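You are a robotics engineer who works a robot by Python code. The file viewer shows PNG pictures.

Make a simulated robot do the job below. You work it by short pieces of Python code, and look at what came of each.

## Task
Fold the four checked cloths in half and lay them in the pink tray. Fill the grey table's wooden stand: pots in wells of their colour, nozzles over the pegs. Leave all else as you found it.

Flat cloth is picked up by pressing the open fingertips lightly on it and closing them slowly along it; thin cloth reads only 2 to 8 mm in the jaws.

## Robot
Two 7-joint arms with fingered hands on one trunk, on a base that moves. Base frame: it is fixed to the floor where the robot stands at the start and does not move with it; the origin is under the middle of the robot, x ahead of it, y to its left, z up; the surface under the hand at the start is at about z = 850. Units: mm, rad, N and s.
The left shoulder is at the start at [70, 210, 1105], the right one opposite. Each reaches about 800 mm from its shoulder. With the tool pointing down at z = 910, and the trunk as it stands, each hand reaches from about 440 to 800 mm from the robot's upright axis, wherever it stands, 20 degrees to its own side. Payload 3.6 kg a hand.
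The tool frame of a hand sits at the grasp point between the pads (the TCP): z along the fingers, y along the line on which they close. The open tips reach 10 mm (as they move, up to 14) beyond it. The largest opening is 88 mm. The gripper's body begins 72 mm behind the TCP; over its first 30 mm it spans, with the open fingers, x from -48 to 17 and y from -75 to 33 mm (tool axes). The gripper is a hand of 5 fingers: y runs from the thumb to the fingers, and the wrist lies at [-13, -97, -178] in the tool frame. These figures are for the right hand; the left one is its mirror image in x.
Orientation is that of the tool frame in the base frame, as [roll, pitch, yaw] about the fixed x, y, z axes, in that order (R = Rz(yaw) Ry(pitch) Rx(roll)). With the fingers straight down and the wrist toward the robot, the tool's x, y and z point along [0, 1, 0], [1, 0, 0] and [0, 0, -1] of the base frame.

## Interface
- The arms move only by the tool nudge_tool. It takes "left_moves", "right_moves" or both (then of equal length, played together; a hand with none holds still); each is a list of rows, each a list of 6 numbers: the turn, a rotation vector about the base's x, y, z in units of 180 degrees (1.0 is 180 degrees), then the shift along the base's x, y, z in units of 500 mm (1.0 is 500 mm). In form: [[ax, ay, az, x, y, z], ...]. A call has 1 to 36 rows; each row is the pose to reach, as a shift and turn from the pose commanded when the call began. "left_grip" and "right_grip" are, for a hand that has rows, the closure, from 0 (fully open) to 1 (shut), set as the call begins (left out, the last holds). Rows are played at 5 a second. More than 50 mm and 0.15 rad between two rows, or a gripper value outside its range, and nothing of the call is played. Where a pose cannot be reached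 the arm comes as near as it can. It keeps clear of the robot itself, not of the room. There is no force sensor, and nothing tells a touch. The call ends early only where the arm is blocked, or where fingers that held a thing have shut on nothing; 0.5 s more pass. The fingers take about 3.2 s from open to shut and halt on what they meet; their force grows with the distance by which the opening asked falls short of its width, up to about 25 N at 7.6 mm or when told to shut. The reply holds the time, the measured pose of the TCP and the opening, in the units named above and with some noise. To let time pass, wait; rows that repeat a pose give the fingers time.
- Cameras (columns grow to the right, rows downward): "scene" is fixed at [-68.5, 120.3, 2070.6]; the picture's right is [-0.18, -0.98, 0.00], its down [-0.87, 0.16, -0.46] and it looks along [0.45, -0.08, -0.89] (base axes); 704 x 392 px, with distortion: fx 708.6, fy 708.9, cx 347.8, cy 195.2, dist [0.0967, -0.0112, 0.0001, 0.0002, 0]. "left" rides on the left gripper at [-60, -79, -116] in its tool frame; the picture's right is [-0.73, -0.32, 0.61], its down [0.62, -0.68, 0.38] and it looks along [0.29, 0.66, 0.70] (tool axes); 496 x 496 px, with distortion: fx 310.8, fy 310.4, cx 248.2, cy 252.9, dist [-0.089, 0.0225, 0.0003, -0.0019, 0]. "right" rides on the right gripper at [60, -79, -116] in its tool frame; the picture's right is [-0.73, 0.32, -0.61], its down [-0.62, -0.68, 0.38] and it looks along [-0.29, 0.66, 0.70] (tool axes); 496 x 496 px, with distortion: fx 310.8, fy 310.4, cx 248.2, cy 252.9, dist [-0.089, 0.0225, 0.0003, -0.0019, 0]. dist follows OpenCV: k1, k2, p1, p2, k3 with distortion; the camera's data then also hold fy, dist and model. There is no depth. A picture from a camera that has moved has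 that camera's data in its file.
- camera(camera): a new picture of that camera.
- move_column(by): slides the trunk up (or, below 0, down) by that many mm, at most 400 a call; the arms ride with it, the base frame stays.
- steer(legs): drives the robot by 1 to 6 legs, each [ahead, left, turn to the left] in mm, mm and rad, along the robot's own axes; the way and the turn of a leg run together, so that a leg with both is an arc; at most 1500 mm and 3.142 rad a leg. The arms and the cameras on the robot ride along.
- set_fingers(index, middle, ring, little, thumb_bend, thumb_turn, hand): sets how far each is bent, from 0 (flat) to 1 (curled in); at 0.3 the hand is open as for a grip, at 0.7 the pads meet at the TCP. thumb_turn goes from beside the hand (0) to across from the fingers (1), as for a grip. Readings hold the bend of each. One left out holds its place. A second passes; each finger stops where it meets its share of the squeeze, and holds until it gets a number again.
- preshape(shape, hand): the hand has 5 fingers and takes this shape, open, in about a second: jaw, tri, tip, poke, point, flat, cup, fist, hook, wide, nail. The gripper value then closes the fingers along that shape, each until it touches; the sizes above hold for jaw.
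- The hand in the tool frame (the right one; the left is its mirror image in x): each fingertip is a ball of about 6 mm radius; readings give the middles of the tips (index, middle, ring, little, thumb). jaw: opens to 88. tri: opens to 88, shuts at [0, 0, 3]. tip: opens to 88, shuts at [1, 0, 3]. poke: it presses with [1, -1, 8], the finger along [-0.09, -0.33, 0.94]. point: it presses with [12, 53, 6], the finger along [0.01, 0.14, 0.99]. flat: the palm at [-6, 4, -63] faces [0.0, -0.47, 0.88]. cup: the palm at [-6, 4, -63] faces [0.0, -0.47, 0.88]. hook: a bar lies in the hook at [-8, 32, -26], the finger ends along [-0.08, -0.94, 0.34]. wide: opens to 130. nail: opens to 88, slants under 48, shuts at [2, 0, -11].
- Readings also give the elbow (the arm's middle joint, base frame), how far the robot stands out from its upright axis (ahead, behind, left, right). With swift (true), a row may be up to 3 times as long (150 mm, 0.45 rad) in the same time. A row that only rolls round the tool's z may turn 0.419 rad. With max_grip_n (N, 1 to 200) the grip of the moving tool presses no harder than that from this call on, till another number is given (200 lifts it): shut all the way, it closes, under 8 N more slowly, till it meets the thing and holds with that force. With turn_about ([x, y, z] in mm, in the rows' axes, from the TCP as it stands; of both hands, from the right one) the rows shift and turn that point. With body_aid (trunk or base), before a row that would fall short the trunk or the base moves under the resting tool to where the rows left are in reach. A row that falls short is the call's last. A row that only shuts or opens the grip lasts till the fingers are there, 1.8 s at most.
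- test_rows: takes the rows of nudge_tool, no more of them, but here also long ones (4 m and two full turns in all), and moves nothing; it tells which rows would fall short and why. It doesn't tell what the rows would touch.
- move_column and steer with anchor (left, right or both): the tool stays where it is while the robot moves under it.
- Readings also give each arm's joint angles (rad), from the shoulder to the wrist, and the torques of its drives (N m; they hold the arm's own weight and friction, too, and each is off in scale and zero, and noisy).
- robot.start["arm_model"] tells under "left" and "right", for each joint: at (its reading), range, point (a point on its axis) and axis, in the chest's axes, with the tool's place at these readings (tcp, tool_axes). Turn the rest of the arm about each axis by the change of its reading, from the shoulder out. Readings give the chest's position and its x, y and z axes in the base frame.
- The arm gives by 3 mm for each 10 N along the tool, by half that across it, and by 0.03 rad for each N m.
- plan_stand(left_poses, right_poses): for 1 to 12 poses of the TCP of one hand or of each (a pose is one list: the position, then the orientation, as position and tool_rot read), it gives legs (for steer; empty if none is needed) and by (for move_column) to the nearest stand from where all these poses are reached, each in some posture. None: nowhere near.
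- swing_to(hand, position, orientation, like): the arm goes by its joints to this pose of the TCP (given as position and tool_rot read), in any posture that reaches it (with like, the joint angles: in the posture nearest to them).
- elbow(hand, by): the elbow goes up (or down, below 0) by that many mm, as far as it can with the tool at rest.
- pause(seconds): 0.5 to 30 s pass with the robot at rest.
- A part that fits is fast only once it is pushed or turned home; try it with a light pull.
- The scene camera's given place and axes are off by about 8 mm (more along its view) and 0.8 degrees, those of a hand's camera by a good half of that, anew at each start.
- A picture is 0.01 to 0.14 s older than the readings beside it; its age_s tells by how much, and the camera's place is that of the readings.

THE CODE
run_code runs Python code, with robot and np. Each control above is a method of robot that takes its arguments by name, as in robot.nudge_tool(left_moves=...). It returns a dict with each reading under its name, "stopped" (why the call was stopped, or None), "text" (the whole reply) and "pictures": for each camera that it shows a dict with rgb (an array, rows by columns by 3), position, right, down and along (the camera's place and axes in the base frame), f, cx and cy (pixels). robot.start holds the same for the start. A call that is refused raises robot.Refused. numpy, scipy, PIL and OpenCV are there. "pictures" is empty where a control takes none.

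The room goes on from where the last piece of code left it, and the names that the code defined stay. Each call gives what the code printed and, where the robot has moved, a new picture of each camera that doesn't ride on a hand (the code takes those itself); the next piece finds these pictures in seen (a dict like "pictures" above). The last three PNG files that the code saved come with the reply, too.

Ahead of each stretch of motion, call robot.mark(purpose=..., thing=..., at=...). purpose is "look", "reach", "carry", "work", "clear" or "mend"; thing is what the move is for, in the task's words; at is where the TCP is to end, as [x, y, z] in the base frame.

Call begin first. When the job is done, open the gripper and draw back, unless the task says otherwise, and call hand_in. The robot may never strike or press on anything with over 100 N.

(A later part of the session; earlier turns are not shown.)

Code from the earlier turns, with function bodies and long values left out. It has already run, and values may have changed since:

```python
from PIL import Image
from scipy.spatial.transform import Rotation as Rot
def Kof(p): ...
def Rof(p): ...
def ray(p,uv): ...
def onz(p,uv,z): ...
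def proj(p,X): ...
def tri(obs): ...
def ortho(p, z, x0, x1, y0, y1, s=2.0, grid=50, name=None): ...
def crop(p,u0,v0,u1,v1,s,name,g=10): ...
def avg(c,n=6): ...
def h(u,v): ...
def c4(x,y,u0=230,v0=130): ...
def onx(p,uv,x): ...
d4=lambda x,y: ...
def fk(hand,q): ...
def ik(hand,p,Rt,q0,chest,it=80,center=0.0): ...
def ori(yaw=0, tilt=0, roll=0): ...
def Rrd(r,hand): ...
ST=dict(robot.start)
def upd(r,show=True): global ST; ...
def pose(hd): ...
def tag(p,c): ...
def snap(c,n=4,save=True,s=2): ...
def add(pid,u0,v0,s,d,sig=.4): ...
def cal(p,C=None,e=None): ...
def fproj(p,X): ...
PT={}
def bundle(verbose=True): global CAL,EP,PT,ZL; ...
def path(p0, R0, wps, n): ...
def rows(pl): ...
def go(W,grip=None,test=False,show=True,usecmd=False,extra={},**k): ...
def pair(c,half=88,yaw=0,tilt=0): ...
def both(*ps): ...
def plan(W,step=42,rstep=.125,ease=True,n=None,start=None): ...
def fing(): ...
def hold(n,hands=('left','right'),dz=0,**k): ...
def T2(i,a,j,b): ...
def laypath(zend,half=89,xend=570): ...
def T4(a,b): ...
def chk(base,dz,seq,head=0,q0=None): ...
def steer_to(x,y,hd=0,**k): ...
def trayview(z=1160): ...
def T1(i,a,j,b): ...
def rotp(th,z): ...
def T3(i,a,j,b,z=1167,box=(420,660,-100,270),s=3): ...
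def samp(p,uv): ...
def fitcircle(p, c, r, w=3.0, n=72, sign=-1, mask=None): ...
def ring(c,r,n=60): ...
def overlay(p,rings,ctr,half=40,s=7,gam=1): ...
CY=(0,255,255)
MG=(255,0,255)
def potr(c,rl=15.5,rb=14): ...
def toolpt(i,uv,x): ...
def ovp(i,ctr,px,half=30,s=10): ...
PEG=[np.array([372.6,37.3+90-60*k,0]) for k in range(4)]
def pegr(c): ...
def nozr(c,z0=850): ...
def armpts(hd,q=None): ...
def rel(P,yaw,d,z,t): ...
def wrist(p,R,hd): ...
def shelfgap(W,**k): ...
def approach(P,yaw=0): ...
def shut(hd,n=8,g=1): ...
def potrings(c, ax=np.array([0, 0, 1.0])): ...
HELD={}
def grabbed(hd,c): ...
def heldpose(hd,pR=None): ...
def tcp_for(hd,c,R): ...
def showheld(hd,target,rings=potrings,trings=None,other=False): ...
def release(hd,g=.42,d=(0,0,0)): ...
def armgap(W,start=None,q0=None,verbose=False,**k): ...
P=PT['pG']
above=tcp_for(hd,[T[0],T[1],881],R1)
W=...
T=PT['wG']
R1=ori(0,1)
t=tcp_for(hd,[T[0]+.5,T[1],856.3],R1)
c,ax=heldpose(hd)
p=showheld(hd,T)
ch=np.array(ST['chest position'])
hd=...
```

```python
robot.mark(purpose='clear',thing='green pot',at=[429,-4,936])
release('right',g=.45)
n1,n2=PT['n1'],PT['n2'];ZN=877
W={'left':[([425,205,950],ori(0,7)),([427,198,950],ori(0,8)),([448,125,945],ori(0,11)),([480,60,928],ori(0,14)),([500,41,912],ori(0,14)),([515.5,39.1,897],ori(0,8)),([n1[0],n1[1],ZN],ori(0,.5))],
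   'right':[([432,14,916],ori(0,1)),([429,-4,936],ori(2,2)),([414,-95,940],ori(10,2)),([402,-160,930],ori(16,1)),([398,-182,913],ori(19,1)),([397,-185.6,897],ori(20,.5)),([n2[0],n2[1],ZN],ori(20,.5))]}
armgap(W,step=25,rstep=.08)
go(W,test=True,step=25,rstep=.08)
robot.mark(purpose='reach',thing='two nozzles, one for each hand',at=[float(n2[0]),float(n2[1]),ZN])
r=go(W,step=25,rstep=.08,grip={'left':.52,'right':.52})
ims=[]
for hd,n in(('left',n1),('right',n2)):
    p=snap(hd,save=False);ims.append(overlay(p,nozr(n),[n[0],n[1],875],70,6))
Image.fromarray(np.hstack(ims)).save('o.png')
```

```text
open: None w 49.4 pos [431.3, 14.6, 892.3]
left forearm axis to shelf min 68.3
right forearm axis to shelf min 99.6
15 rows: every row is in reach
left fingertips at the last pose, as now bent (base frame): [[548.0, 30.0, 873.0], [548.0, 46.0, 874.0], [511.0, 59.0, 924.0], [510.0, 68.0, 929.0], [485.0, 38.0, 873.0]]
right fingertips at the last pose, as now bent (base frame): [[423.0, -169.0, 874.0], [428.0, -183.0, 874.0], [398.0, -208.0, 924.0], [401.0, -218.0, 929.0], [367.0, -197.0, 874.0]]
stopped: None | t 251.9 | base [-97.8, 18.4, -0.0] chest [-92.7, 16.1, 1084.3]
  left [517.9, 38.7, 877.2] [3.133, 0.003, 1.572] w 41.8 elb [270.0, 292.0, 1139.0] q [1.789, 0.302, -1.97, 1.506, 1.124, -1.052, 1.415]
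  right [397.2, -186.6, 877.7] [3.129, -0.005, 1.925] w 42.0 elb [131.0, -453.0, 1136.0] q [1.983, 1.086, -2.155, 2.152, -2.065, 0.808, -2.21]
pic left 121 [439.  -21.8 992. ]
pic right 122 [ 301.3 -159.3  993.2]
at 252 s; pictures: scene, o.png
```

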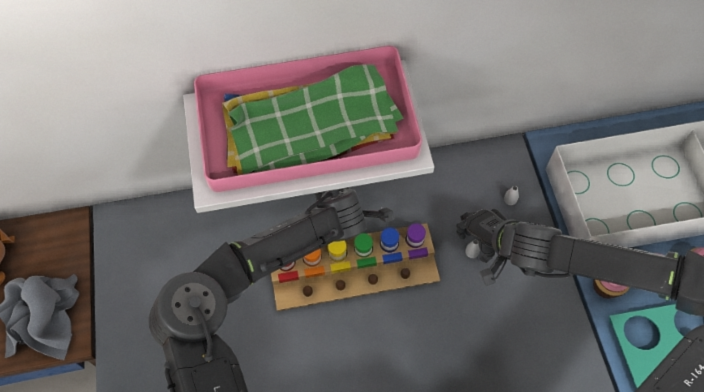

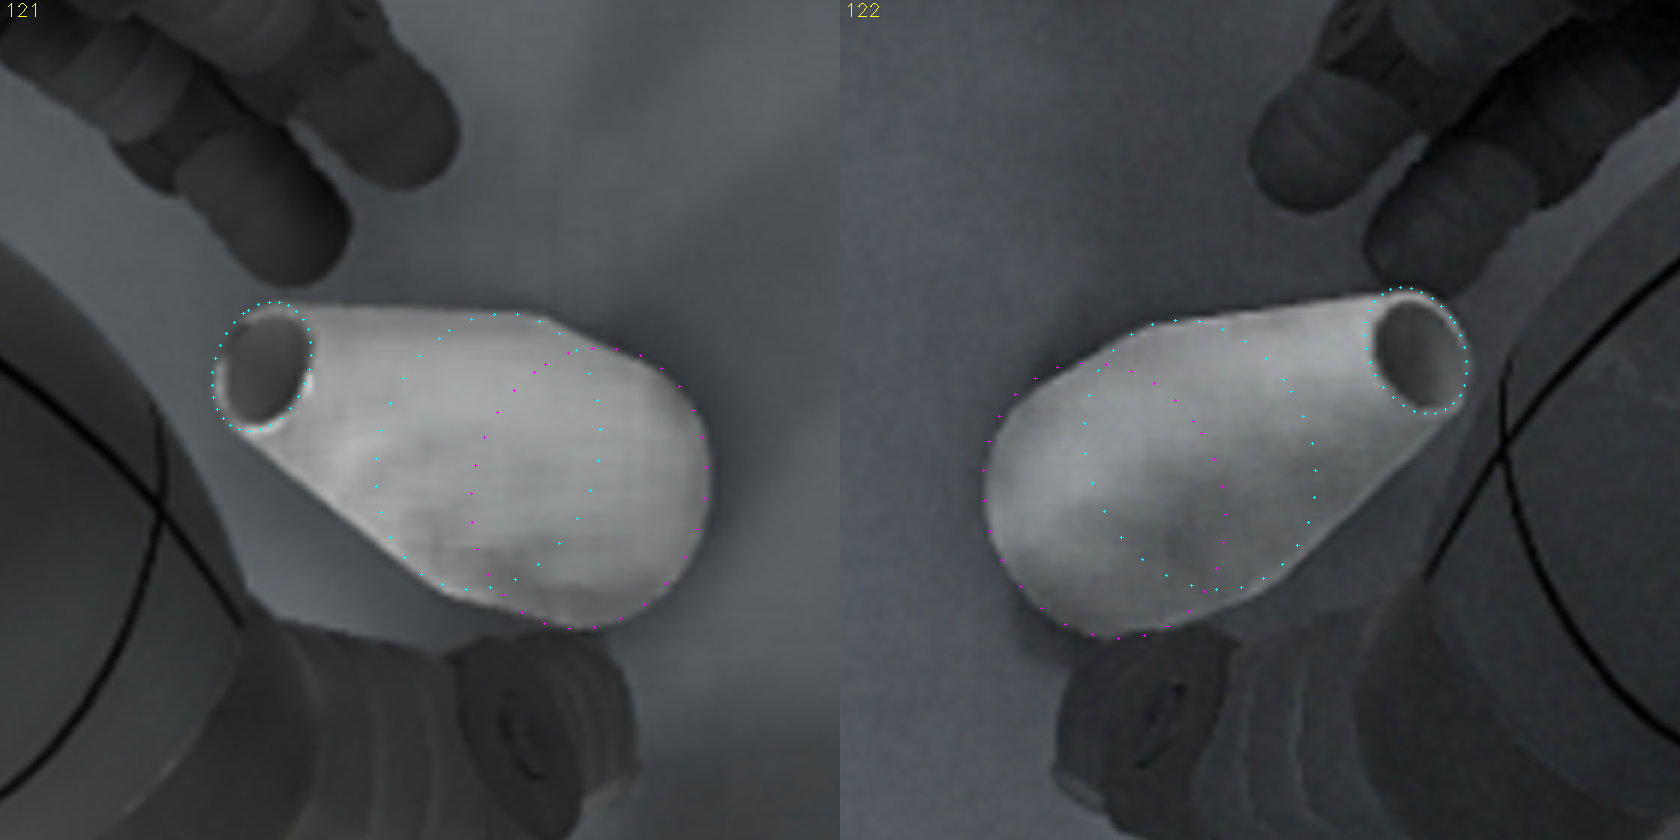

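```python
r=robot.nudge_tool(left_moves=[[0]*6],right_moves=[[0]*6],left_grip=1,right_grip=1,max_grip_n=5);upd(r)
def nozrings(c,ax=np.array([0,0,1.])):
    Rr=Rot.align_vectors([ax],[[0,0,1]])[0].as_matrix()
    return [(ring([0,0,z],r)@Rr.T+c,col) for z,r,col in[(0,13,MG),(16,12,CY),(45,5,CY)]]
ims=[]
for hd,n in(('left',n1),('right',n2)):
    print(hd,[ST[hd+'_fingertips'][i] for i in(0,1,4)])
    grabbed(hd,[n[0],n[1],850])
    p=snap(hd,save=False);ims.append(overlay(p,nozr(n),[n[0],n[1],875],70,6))
Image.fromarray(np.hstack(ims)).save('o.png')
```

```text
stopped: None | t 254.1 | base [-97.8, 18.4, -0.0] chest [-93.0, 16.1, 1084.3]
  left [516.8, 38.0, 877.2] [3.133, 0.003, 1.572] w 13.0 elb [271.0, 292.0, 1139.0] q [1.789, 0.302, -1.97, 1.51, 1.122, -1.054, 1.419]
  right [397.1, -186.4, 877.1] [3.129, -0.005, 1.925] w 14.6 elb [131.0, -453.0, 1136.0] q [1.981, 1.084, -2.155, 2.15, -2.066, 0.806, -2.208]
left [[-7.7, 10.4, 3.8], [7.8, 10.3, 3.2], [0.0, -17.2, 1.4]]
pic left 123 [437.9 -22.4 992. ]
right [[7.8, 12.7, 3.1], [-6.6, 12.8, 2.4], [-1.5, -14.9, 3.0]]
pic right 124 [ 301.3 -159.1  992.5]
at 254 s; pictures: scene, o.png
```

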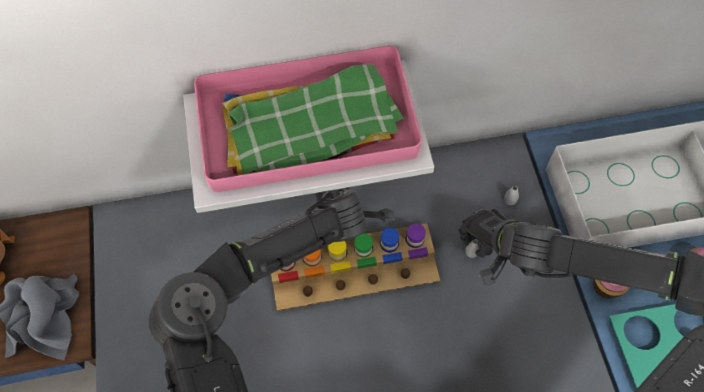

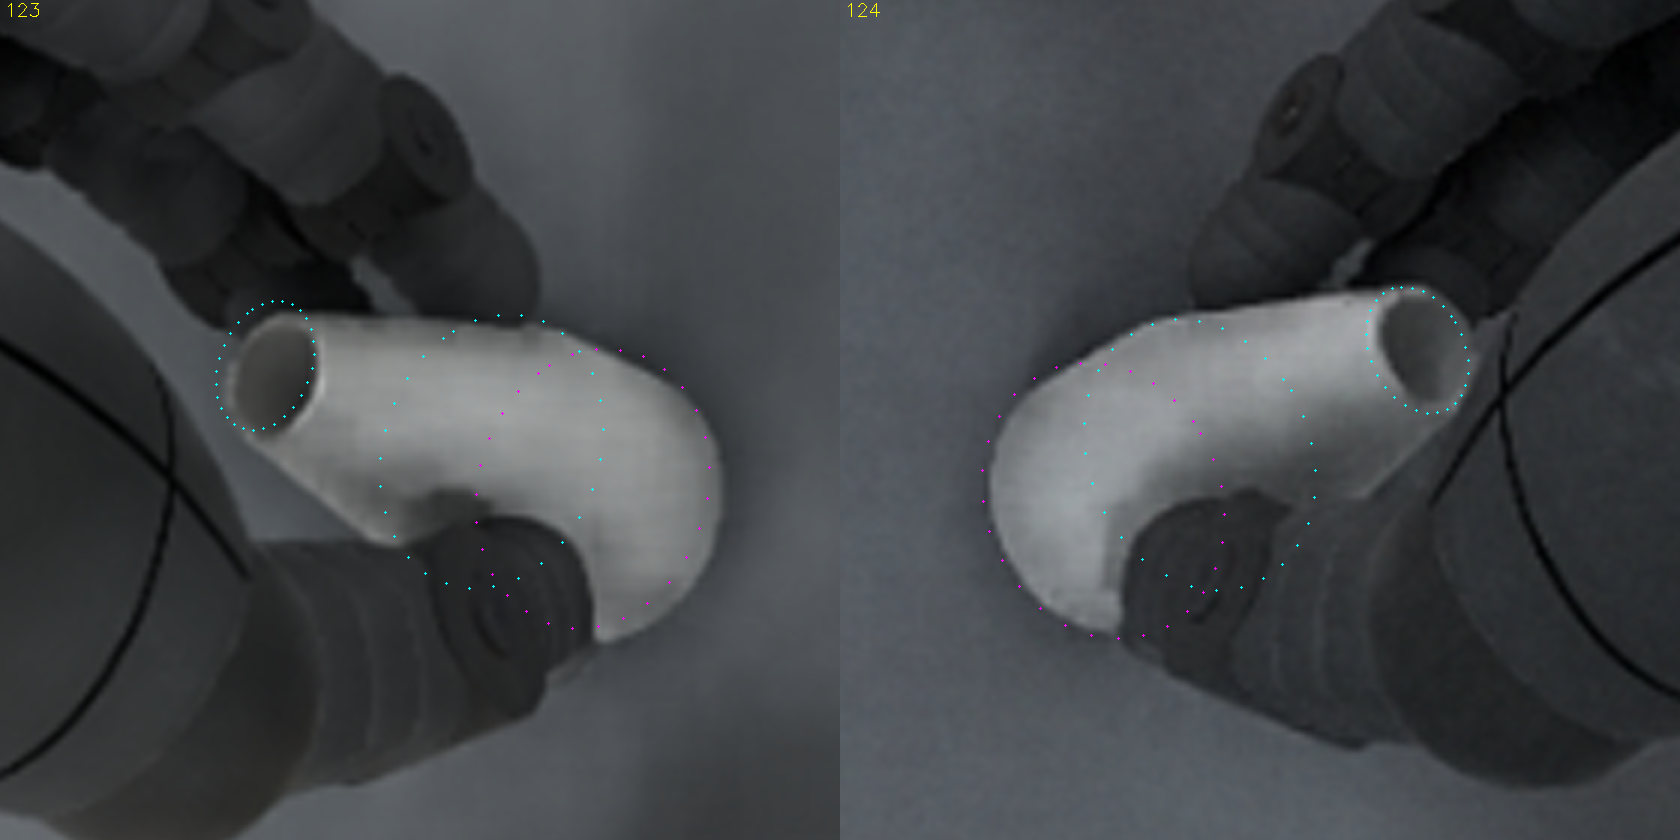

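```python
grabbed('left',[n1[0]-.4,n1[1]-1.2,850]);grabbed('right',[n2[0]+.2,n2[1]-.4,850])
RL,RR_=ori(-60,.5),ori(50,.5)
TL,TR=PEG[0],PEG[3]
aL=tcp_for('left',[TL[0],TL[1],876],RL);aR=tcp_for('right',[TR[0],TR[1],876],RR_);print(aL,aR)
W={'left':[([515,39,886],ori(0,3)),([497,45,915],ori(0,10)),([468,62,943],ori(-3,11)),([425,92,950],ori(-22,6)),([385,120,936],ori(-48,2)),([aL[0]+.5,aL[1],917],ori(-59,.7)),(aL,RL)],
   'right':[([396.8,-186,885],ori(20,.5)),([393,-178,905],ori(22,.5)),([387,-155,920],ori(28,.5)),([379,-115,927],ori(38,.5)),([374,-70,923],ori(47,.5)),([aR[0],aR[1]-1,913],ori(50,.5)),(aR,RR_)]}
armgap(W,step=22,rstep=.1)
go(W,test=True,step=22,rstep=.1)
robot.mark(purpose='carry',thing='two nozzles over the outer pegs',at=[float(aR[0]),float(aR[1]),883.])
r=go(W,step=22,rstep=.1)
def shownoz(hds,Ts,half=70,s=6):
    ims=[];ps=[]
    for hd,T in zip(hds,Ts):
        p=snap(hd,save=False);c,ax=heldpose(hd);print(hd,'held bottom',c,'axis',ax*100,'target',T)
        ims.append(overlay(p,nozrings(c,ax)+[(X,(255,255,0)) for X,_ in pegr(T)],c+[0,0,12],half,s));ps.append(p)
    Image.fromarray(np.hstack(ims)).save('o.png');return ps
ps=shownoz(['left','right'],[TL,TR])
```

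```text
[372.52 127.51 903.2 ] [372.77 -52.85 903.1 ]
left forearm axis to shelf min 69.2
right forearm axis to shelf min 122.6
17 rows: every row is in reach
left fingertips at the last pose, as now bent (base frame): [[371.0, 115.0, 899.0], [385.0, 122.0, 900.0], [388.0, 143.0, 955.0], [396.0, 148.0, 960.0], [364.0, 142.0, 901.0]]
right fingertips at the last pose, as now bent (base frame): [[376.0, -38.0, 900.0], [387.0, -47.0, 900.0], [385.0, -71.0, 954.0], [391.0, -78.0, 959.0], [364.0, -65.0, 900.0]]
stopped: None | t 258.8 | base [-97.8, 18.4, -0.0] chest [-92.9, 17.3, 1084.2]
  left [372.6, 127.1, 903.0] [3.133, 0.005, 0.524] w 13.7 elb [172.0, 454.0, 1151.0] q [1.96, 0.911, -2.051, 2.059, 1.682, -0.661, 0.04]
  right [372.8, -52.7, 903.1] [3.138, 0.004, 2.438] w 14.6 elb [197.0, -390.0, 1163.0] q [1.965, 0.777, -2.04, 2.105, -1.777, 0.689, -2.564]
pic left 125 [ 282.3  165.7 1018. ]
left held bottom [372.56 126.83 875.8 ] axis [  0.17   0.1  100.  ] target [372.6 127.3   0. ]
pic right 126 [ 275.6  -74.5 1018.7]
right held bottom [372.62 -52.72 876.  ] axis [-0.1   1.27 99.99] target [372.6 -52.7   0. ]
at 259 s; pictures: scene, o.png
```

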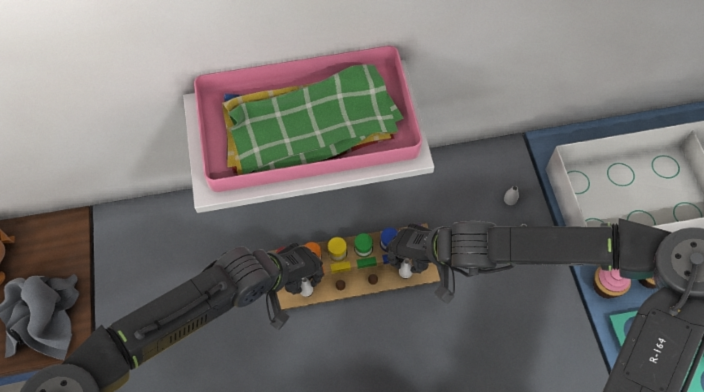

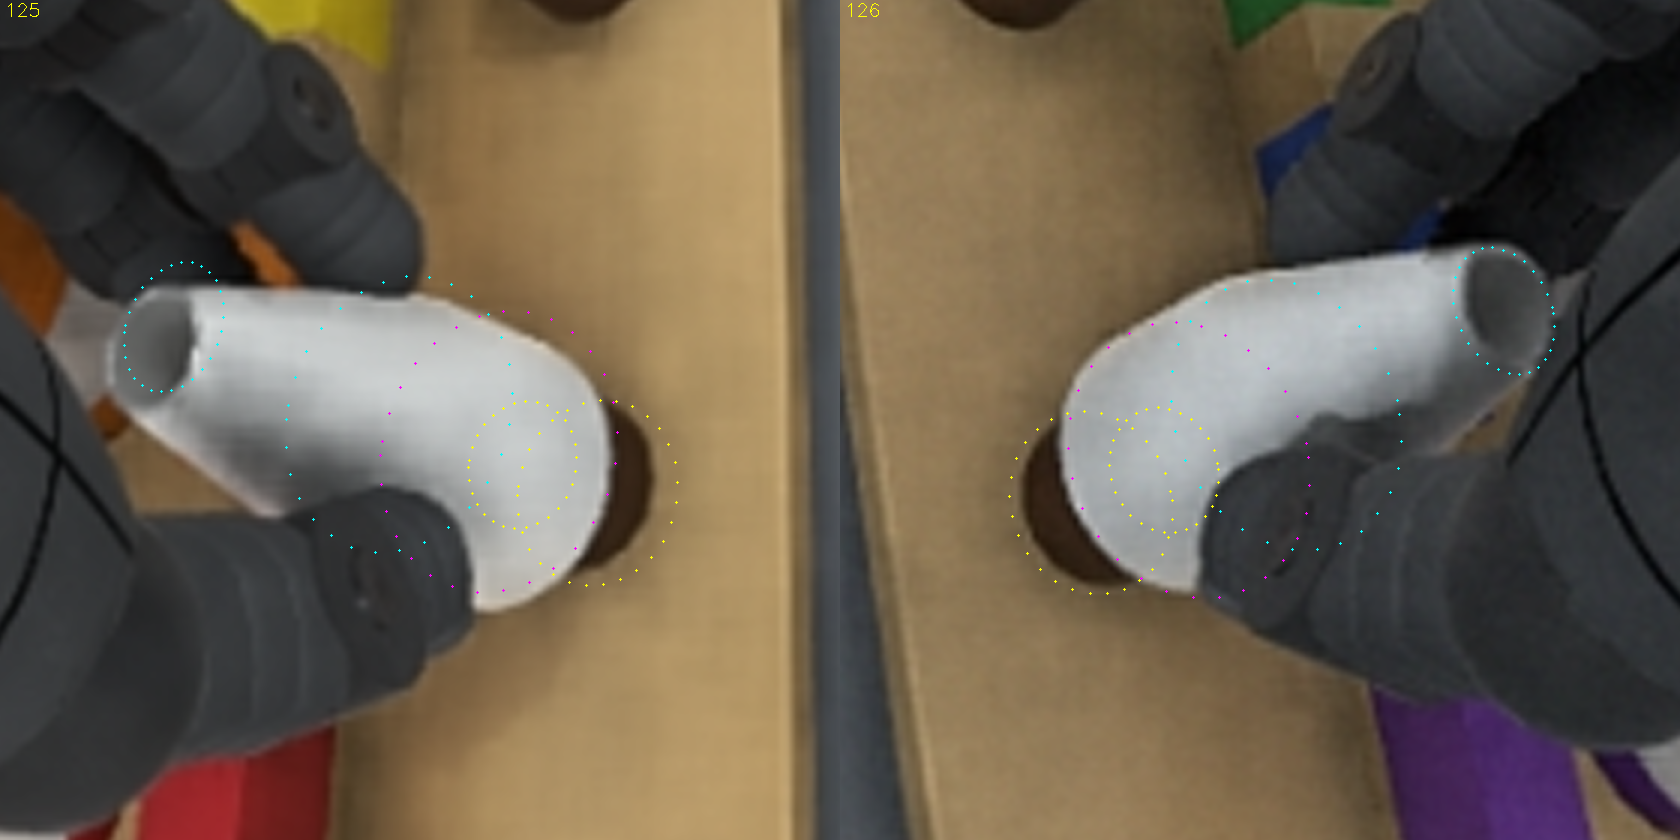

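```python
tL=aL+[.8,-2.4,-19.8];tR=aR+[.8,-.4,-19.8]
r=go({'left':[(tL+[0,0,15],RL),(tL,RL)],'right':[(tR+[0,0,15],RR_),(tR,RR_)]},step=7,rstep=.08)
ps=shownoz(['left','right'],[TL,TR])
```

```text
stopped: None | t 260.3 | base [-97.8, 18.4, -0.0] chest [-93.6, 17.2, 1084.3]
  left [373.6, 125.3, 884.5] [3.133, -0.005, 0.522] w 14.2 elb [178.0, 451.0, 1144.0] q [1.922, 0.899, -2.07, 2.056, 1.609, -0.623, 0.075]
  right [373.6, -53.8, 884.8] [3.131, -0.002, 2.449] w 14.9 elb [200.0, -391.0, 1152.0] q [1.916, 0.78, -2.054, 2.096, -1.834, 0.656, -2.557]
pic left 127 [282.2 163.3 998.7]
left held bottom [373.79 125.16 857.3 ] axis [ -0.69  -0.4  100.  ] target [372.6 127.3   0. ]
pic right 128 [ 276.3  -77.6 1000. ]
right held bottom [373.42 -53.58 857.7 ] axis [ -0.1    0.35 100.  ] target [372.6 -52.7   0. ]
at 260 s; pictures: scene, o.png
```

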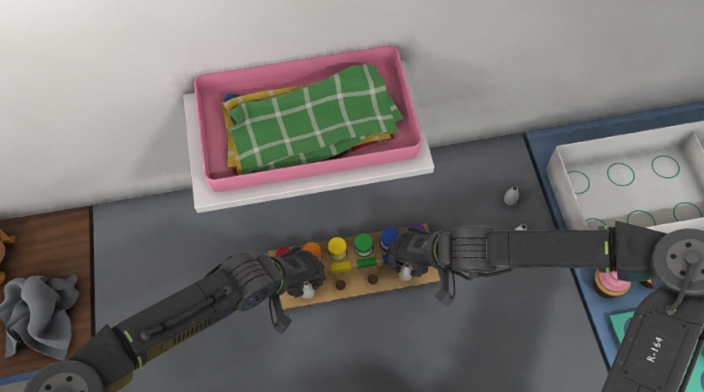

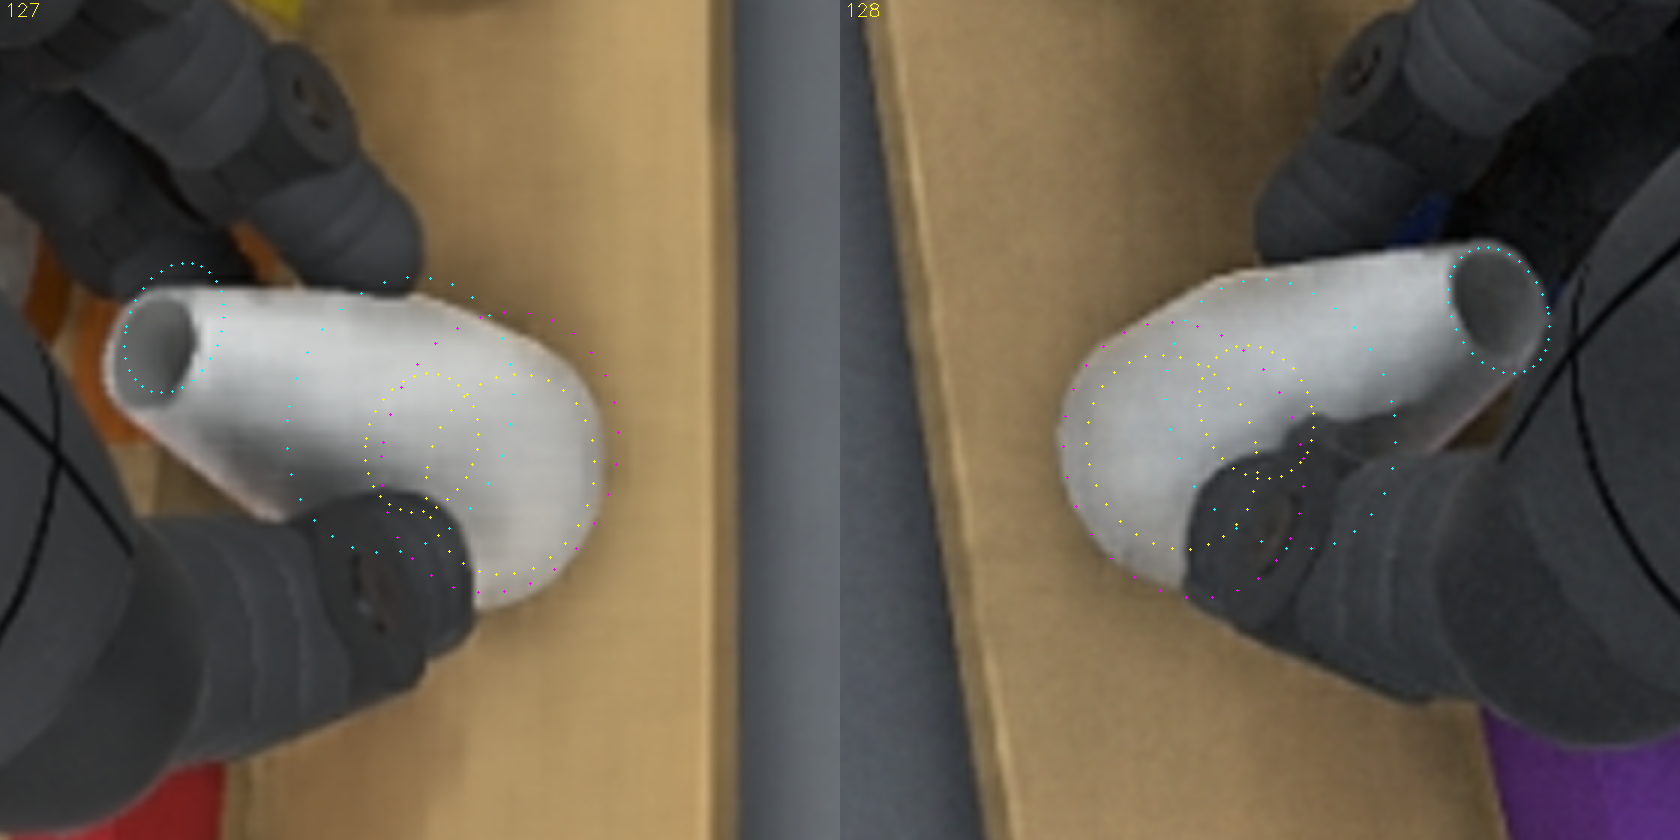

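```python
robot.mark(purpose='clear',thing='two nozzles',at=[float(tR[0]),float(tR[1]),918.])
r=robot.nudge_tool(left_moves=[[0]*6],right_moves=[[0]*6],left_grip=.65,right_grip=.65);upd(r)
n4=PT['n4']
W={'left':[([tL[0],tL[1],900],RL),([tL[0]-.5,tL[1]+2,920],RL),([369,150,942],ori(-52,1)),([363,200,962],ori(-36,2)),([360,235,974],ori(-25,2)),([359,247,978],ori(-21,2)),([359,250,980],ori(-20,2))],
   'right':[([tR[0],tR[1],900],RR_),([tR[0],tR[1]-2,920],RR_),([380,-95,933],ori(42,.5)),([398,-205,932],ori(21,.5)),([409,-271,916],ori(7,.5)),([n4[0],n4[1],897],ori(5,.5)),([n4[0],n4[1],ZN],ori(5,.5))]}
go(W,test=True,step=25,rstep=.1)
robot.mark(purpose='reach',thing='third nozzle',at=[float(n4[0]),float(n4[1]),ZN])
r=go(W,step=25,rstep=.1,grip={'right':.6})
p=snap('right',save=False)
Image.fromarray(overlay(p,nozr(n4),[n4[0],n4[1],875],70,6)).save('o.png')
```

```text
stopped: None | t 261.9 | base [-97.8, 18.4, -0.0] chest [-93.0, 17.2, 1084.2]
  left [373.7, 125.5, 883.3] [3.135, -0.005, 0.522] w 29.0 elb [178.0, 451.0, 1144.0] q [1.922, 0.899, -2.072, 2.058, 1.607, -0.623, 0.077]
  right [373.7, -54.0, 883.6] [3.133, -0.002, 2.447] w 30.5 elb [200.0, -391.0, 1151.0] q [1.916, 0.78, -2.054, 2.098, -1.838, 0.656, -2.555]
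14 rows: every row is in reach
left fingertips at the last pose, as now bent (base frame): [[376.0, 236.0, 977.0], [381.0, 250.0, 977.0], [358.0, 273.0, 1028.0], [361.0, 282.0, 1032.0], [338.0, 258.0, 976.0]]
right fingertips at the last pose, as now bent (base frame): [[431.0, -270.0, 874.0], [432.0, -284.0, 873.0], [407.0, -300.0, 925.0], [405.0, -309.0, 929.0], [387.0, -281.0, 874.0]]
stopped: None | t 265.2 | base [-97.8, 18.4, -0.0] chest [-93.7, 17.0, 1084.0]
  left [359.4, 249.7, 979.8] [3.1, 0.002, 1.22] w 29.0 elb [67.0, 515.0, 1144.0] q [2.276, 1.288, -2.089, 2.269, 1.396, -1.019, 0.702]
  right [410.2, -279.2, 877.0] [3.131, 0.002, 1.658] w 33.8 elb [87.0, -478.0, 1120.0] q [2.012, 1.255, -2.18, 2.073, -2.072, 0.88, -2.21]
pic right 129 [ 325.4 -226.8  992.2]
at 265 s; pictures: scene, o.png
```

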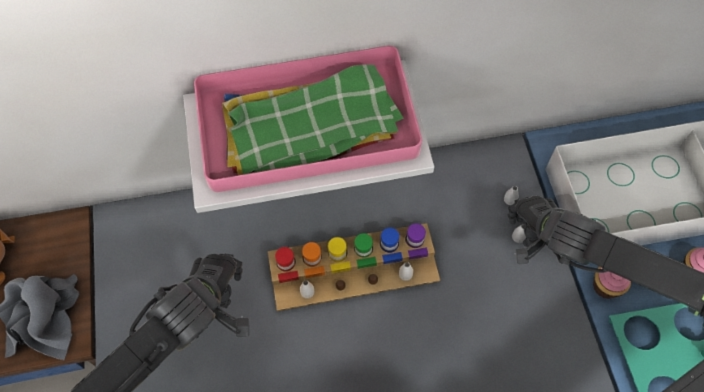

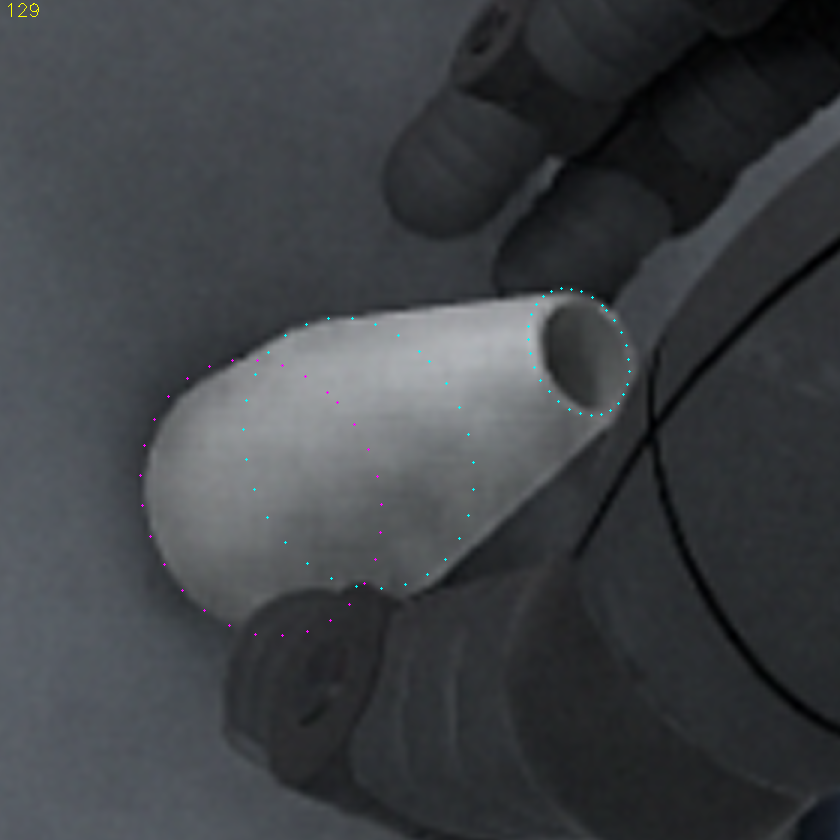

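```python
hd='right'
shut(hd,n=5)
grabbed(hd,[n4[0],n4[1]-.3,850])
RR_=ori(54,.5);T=PEG[1]+[.7,-.2,0]
aR=tcp_for(hd,[T[0],T[1],876],RR_);print(aR)
W={hd:[([409.8,-278,889],ori(5,.5)),([402,-245,921],ori(11,.5)),([382,-135,946],ori(30,.5)),([374,-20,947],ori(46,.5)),([aR[0],aR[1]-18,934],ori(53,.5)),([aR[0],aR[1]-1,917],RR_),(aR,RR_)]}
go(W,test=True,step=28,rstep=.1)
robot.mark(purpose='carry',thing='third nozzle over its peg',at=[float(aR[0]),float(aR[1]),883.])
if 10<ST['right_grip_width']<20:
    r=go(W,step=28,rstep=.1)
    ps=shownoz([hd],[T])
```

```text
shut: None w 14.6 pos [410.1, -279.0, 877.1] tips [[7.0, 12.1, 2.9], [-7.3, 12.4, 4.4], [-0.3, -16.9, 3.3]]
[372.95  67.33 903.1 ]
16 rows: every row is in reach
right fingertips at the last pose, as now bent (base frame): [[374.0, 81.0, 900.0], [386.0, 73.0, 899.0], [385.0, 51.0, 953.0], [394.0, 43.0, 958.0], [363.0, 54.0, 900.0]]
stopped: None | t 270.6 | base [-97.8, 18.4, -0.0] chest [-93.2, 18.2, 1083.1]
  left [359.2, 250.5, 979.8] [3.1, 0.002, 1.218] w 29.0 elb [67.0, 515.0, 1144.0] q [2.279, 1.288, -2.087, 2.271, 1.4, -1.023, 0.7]
  right [373.0, 68.3, 902.9] [3.133, -0.007, 2.512] w 15.8 elb [255.0, -293.0, 1162.0] q [1.878, 0.417, -1.923, 1.923, -1.815, 0.719, -2.403]
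pic right 130 [ 278.2   38.3 1018.6]
right held bottom [373.2   68.18 875.8 ] axis [  0.85  -0.37 100.  ] target [373.3  67.1   0. ]
at 271 s; pictures: scene, o.png
```

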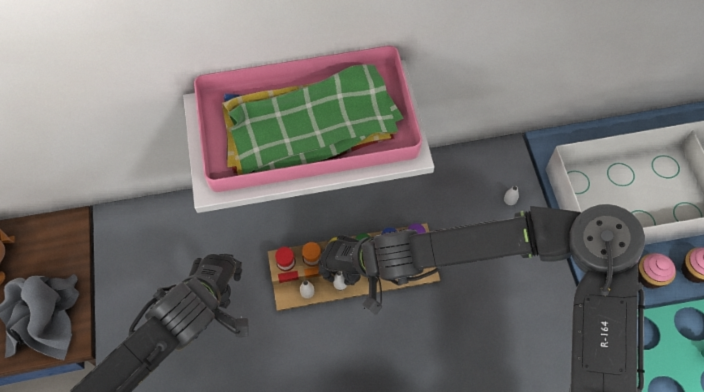

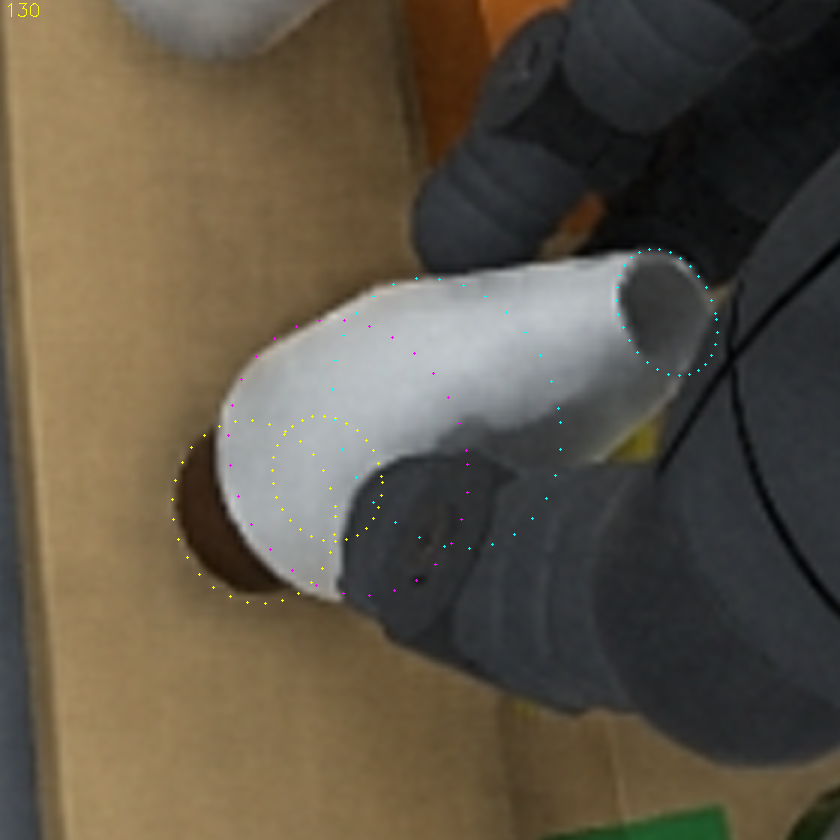

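```python
hd='right'
tR=aR+[.7,0,-19.8]
r=go({hd:[(tR+[0,0,15],RR_),(tR,RR_)]},step=7,rstep=.08)
c,ax=heldpose(hd);print(c)
p1=snap(hd,save=False);im1=overlay(p1,nozrings(c,ax),c+[0,0,12],70,6)
if r['stopped'] is None and c[2]<858.5:
    robot.mark(purpose='clear',thing='third nozzle',at=[float(tR[0]),float(tR[1]),920.])
    release(hd,g=.65)
    n3=PT['n3']
    W={hd:[([tR[0],tR[1],900],RR_),([tR[0],tR[1]-2,921],RR_),([380,20,937],ori(48,.5)),([425,-150,940],ori(24,.5)),([481,-272,920],ori(5,.5)),([n3[0]-.3,n3[1],898],ori(3,.5)),([n3[0],n3[1],ZN],ori(3,.5))]}
    armgap(W,step=30,rstep=.1)
    robot.mark(purpose='reach',thing='last nozzle',at=[float(n3[0]),float(n3[1]),ZN])
    r=go(W,step=30,rstep=.1,grip={hd:.6})
    p=snap('right',save=False)
    Image.fromarray(np.hstack([im1,overlay(p,nozr(n3),[n3[0],n3[1],875],70,6)])).save('o.png')
else: Image.fromarray(im1).save('o.png')
```

```text
stopped: None | t 271.9 | base [-97.8, 18.4, -0.0] chest [-93.5, 18.1, 1083.2]
  left [359.0, 250.5, 979.9] [3.1, 0.002, 1.218] w 29.0 elb [67.0, 515.0, 1144.0] q [2.279, 1.288, -2.087, 2.269, 1.398, -1.023, 0.7]
  right [373.5, 67.5, 884.7] [3.129, 0.002, 2.512] w 16.1 elb [258.0, -292.0, 1151.0] q [1.841, 0.414, -1.943, 1.925, -1.892, 0.705, -2.367]
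[373.96  67.32 857.6 ]
pic right 131 [277.6  37.7 999.6]
open: None w 31.0 pos [373.6, 67.5, 883.2]
right forearm axis to shelf min 103.3
stopped: None | t 277.4 | base [-97.8, 18.4, -0.0] chest [-93.4, 17.0, 1083.6]
  left [359.2, 249.5, 980.1] [3.1, 0.0, 1.218] w 29.0 elb [67.0, 515.0, 1144.0] q [2.278, 1.288, -2.087, 2.269, 1.398, -1.021, 0.7]
  right [489.3, -287.6, 877.0] [3.131, 0.002, 1.628] w 34.3 elb [144.0, -446.0, 1131.0] q [1.929, 1.044, -2.136, 1.737, -1.92, 0.778, -2.316]
pic right 132 [ 406.  -232.8  992.1]
at 277 s; pictures: scene, o.png
```

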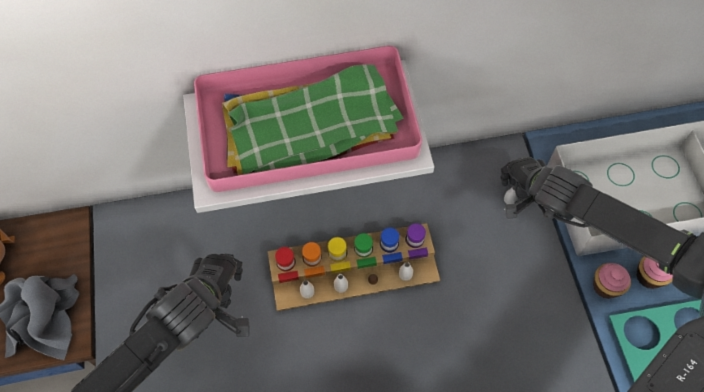

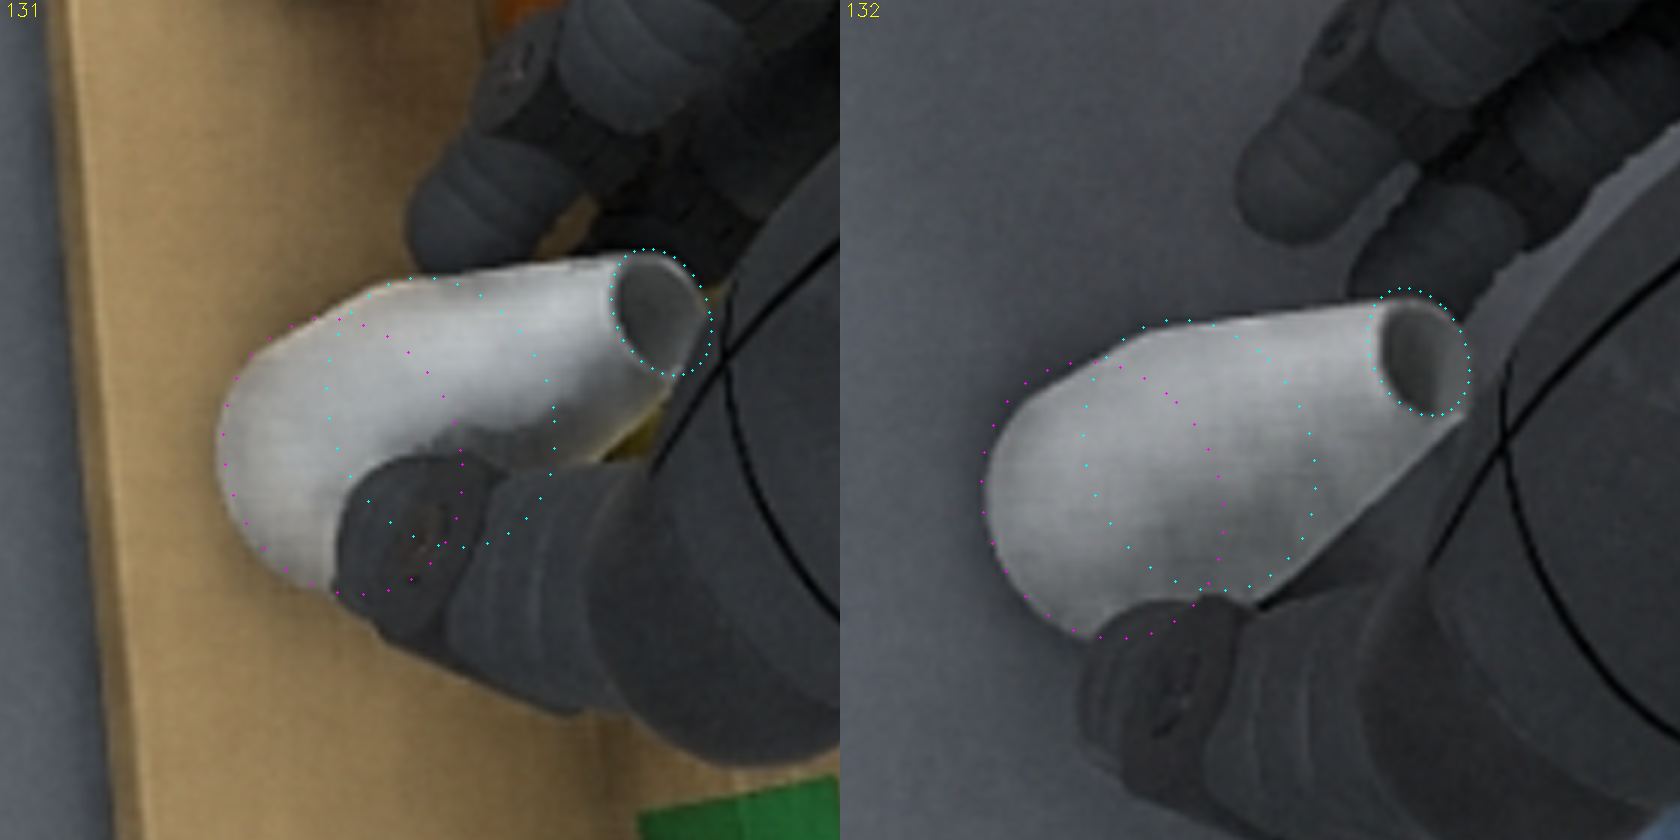

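```python
hd='right'
shut(hd,n=5)
grabbed(hd,[n3[0]-.6,n3[1]-1.0,850])
RR_=ori(54,.5);T=PEG[2]+[.7,-.2,0]
aR=tcp_for(hd,[T[0],T[1],876],RR_);print(aR)
W={hd:[([488.5,-286,889],ori(3,.5)),([468,-255,920],ori(9,.5)),([408,-150,945],ori(29,.5)),([379,-62,948],ori(45,.5)),([aR[0]+.5,aR[1]-15,936],ori(53,.5)),([aR[0],aR[1]-1,918],RR_),(aR,RR_)]}
go(W,test=True,step=28,rstep=.1);armgap(W,step=28,rstep=.1)
robot.mark(purpose='carry',thing='last nozzle over its peg',at=[float(aR[0]),float(aR[1]),883.])
if 10<ST['right_grip_width']<20:
    r=go(W,step=28,rstep=.1)
    ps=shownoz([hd],[T])
```

```text
shut: None w 13.9 pos [489.2, -287.4, 877.4] tips [[7.1, 11.9, 3.2], [-6.6, 10.7, 4.3], [-0.6, -15.6, 2.9]]
[373.9    7.33 903.4 ]
15 rows: every row is in reach
right fingertips at the last pose, as now bent (base frame): [[375.0, 22.0, 900.0], [386.0, 12.0, 899.0], [388.0, -9.0, 954.0], [395.0, -16.0, 959.0], [365.0, -5.0, 900.0]]
right forearm axis to shelf min 102.9
stopped: None | t 282.7 | base [-97.8, 18.3, -0.0] chest [-93.3, 17.8, 1082.9]
  left [359.2, 250.3, 979.9] [3.1, 0.002, 1.218] w 29.0 elb [67.0, 515.0, 1144.0] q [2.279, 1.288, -2.087, 2.269, 1.4, -1.023, 0.7]
  right [373.6, 8.4, 902.6] [3.14, 0.002, 2.508] w 13.7 elb [231.0, -344.0, 1162.0] q [1.909, 0.597, -1.967, 2.019, -1.778, 0.702, -2.52]
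pic right 133 [ 278.2  -20.1 1018.3]
right held bottom [372.92   7.99 875.21] axis [  0.53   0.73 100.  ] target [373.3   7.1   0. ]
at 283 s; pictures: scene, o.png
```

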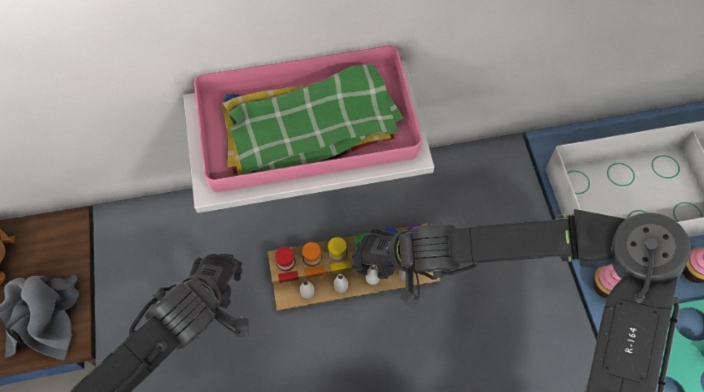

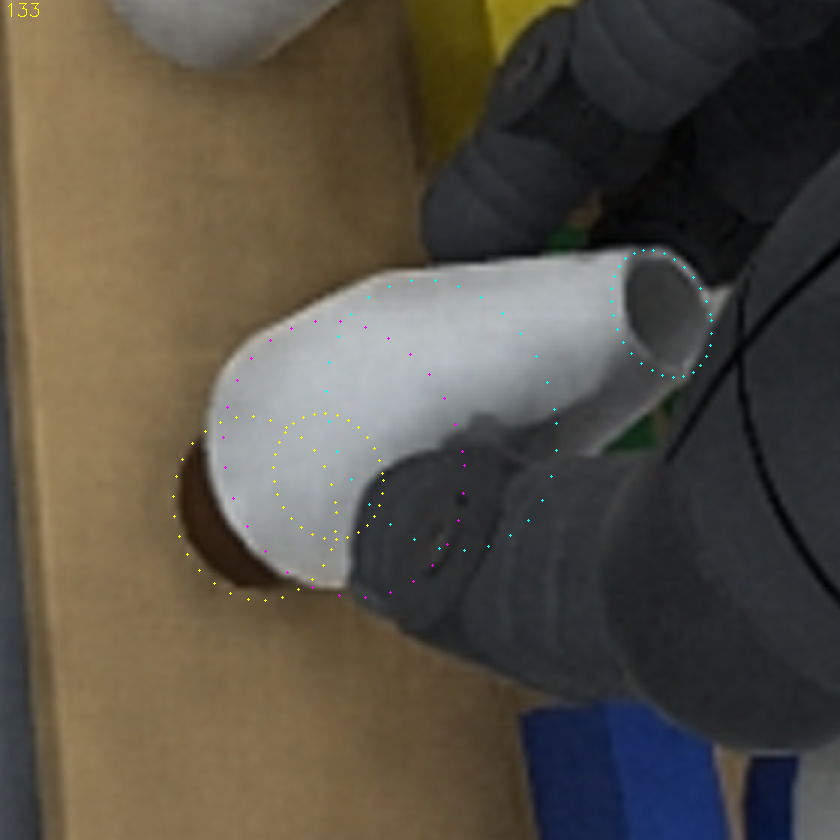

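```python
hd='right'
tR=aR+[1.0,-.4,-19.8]
r=go({hd:[(tR+[0,0,15],RR_),(tR,RR_)]},step=7,rstep=.08)
c,ax=heldpose(hd);print(c)
p1=snap(hd,save=False);im1=overlay(p1,nozrings(c,ax),c+[0,0,12],70,6)
Image.fromarray(im1).save('o.png')
if r['stopped'] is None and c[2]<858.5:
    robot.mark(purpose='clear',thing='last nozzle',at=[350,-170,990])
    release(hd,g=.65)
    W={hd:[([tR[0],tR[1],900],RR_),([tR[0],tR[1]-2,921],RR_),([370,-30,948],ori(48,1)),([358,-110,978],ori(34,2)),([350,-170,990],ori(25,2))]}
    go(W,test=True,step=30,rstep=.1)
    r=go(W,step=30,rstep=.1)
    pl_=snap('left',save=False);pr_=snap('right',save=False)
    Image.fromarray(np.hstack([pl_['rgb'],pr_['rgb']])).resize((1984,992),Image.BICUBIC).save('l.png')
```

```text
stopped: None | t 284.0 | base [-97.8, 18.4, -0.0] chest [-93.5, 17.8, 1083.0]
  left [359.1, 250.3, 979.9] [3.1, 0.002, 1.218] w 29.0 elb [67.0, 515.0, 1144.0] q [2.279, 1.288, -2.087, 2.269, 1.4, -1.023, 0.7]
  right [375.3, 6.3, 885.5] [3.131, -0.002, 2.517] w 13.7 elb [233.0, -346.0, 1150.0] q [1.868, 0.604, -1.983, 2.012, -1.829, 0.67, -2.52]
[374.68   6.14 858.1 ]
pic right 134 [ 279.9  -24.1 1000.6]
open: None w 29.8 pos [375.2, 6.2, 884.4]
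10 rows: every row is in reach
right fingertips at the last pose, as now bent (base frame): [[367.0, -154.0, 987.0], [372.0, -167.0, 986.0], [352.0, -192.0, 1036.0], [354.0, -201.0, 1041.0], [330.0, -179.0, 986.0]]
stopped: None | t 288.1 | base [-97.8, 18.4, -0.0] chest [-93.8, 17.1, 1083.8]
  left [359.3, 249.7, 979.9] [3.101, 0.002, 1.218] w 29.0 elb [68.0, 515.0, 1144.0] q [2.278, 1.286, -2.089, 2.267, 1.396, -1.019, 0.7]
  right [349.8, -170.1, 989.8] [3.1, 0.0, 2.005] w 30.5 elb [93.0, -467.0, 1159.0] q [2.213, 1.182, -1.983, 2.302, -1.728, 1.021, -2.377]
pic left 135 [ 261.2  221.5 1092. ]
pic right 136 [ 248.6 -151.6 1102.6]
at 288 s; pictures: scene, o.png, l.png
```

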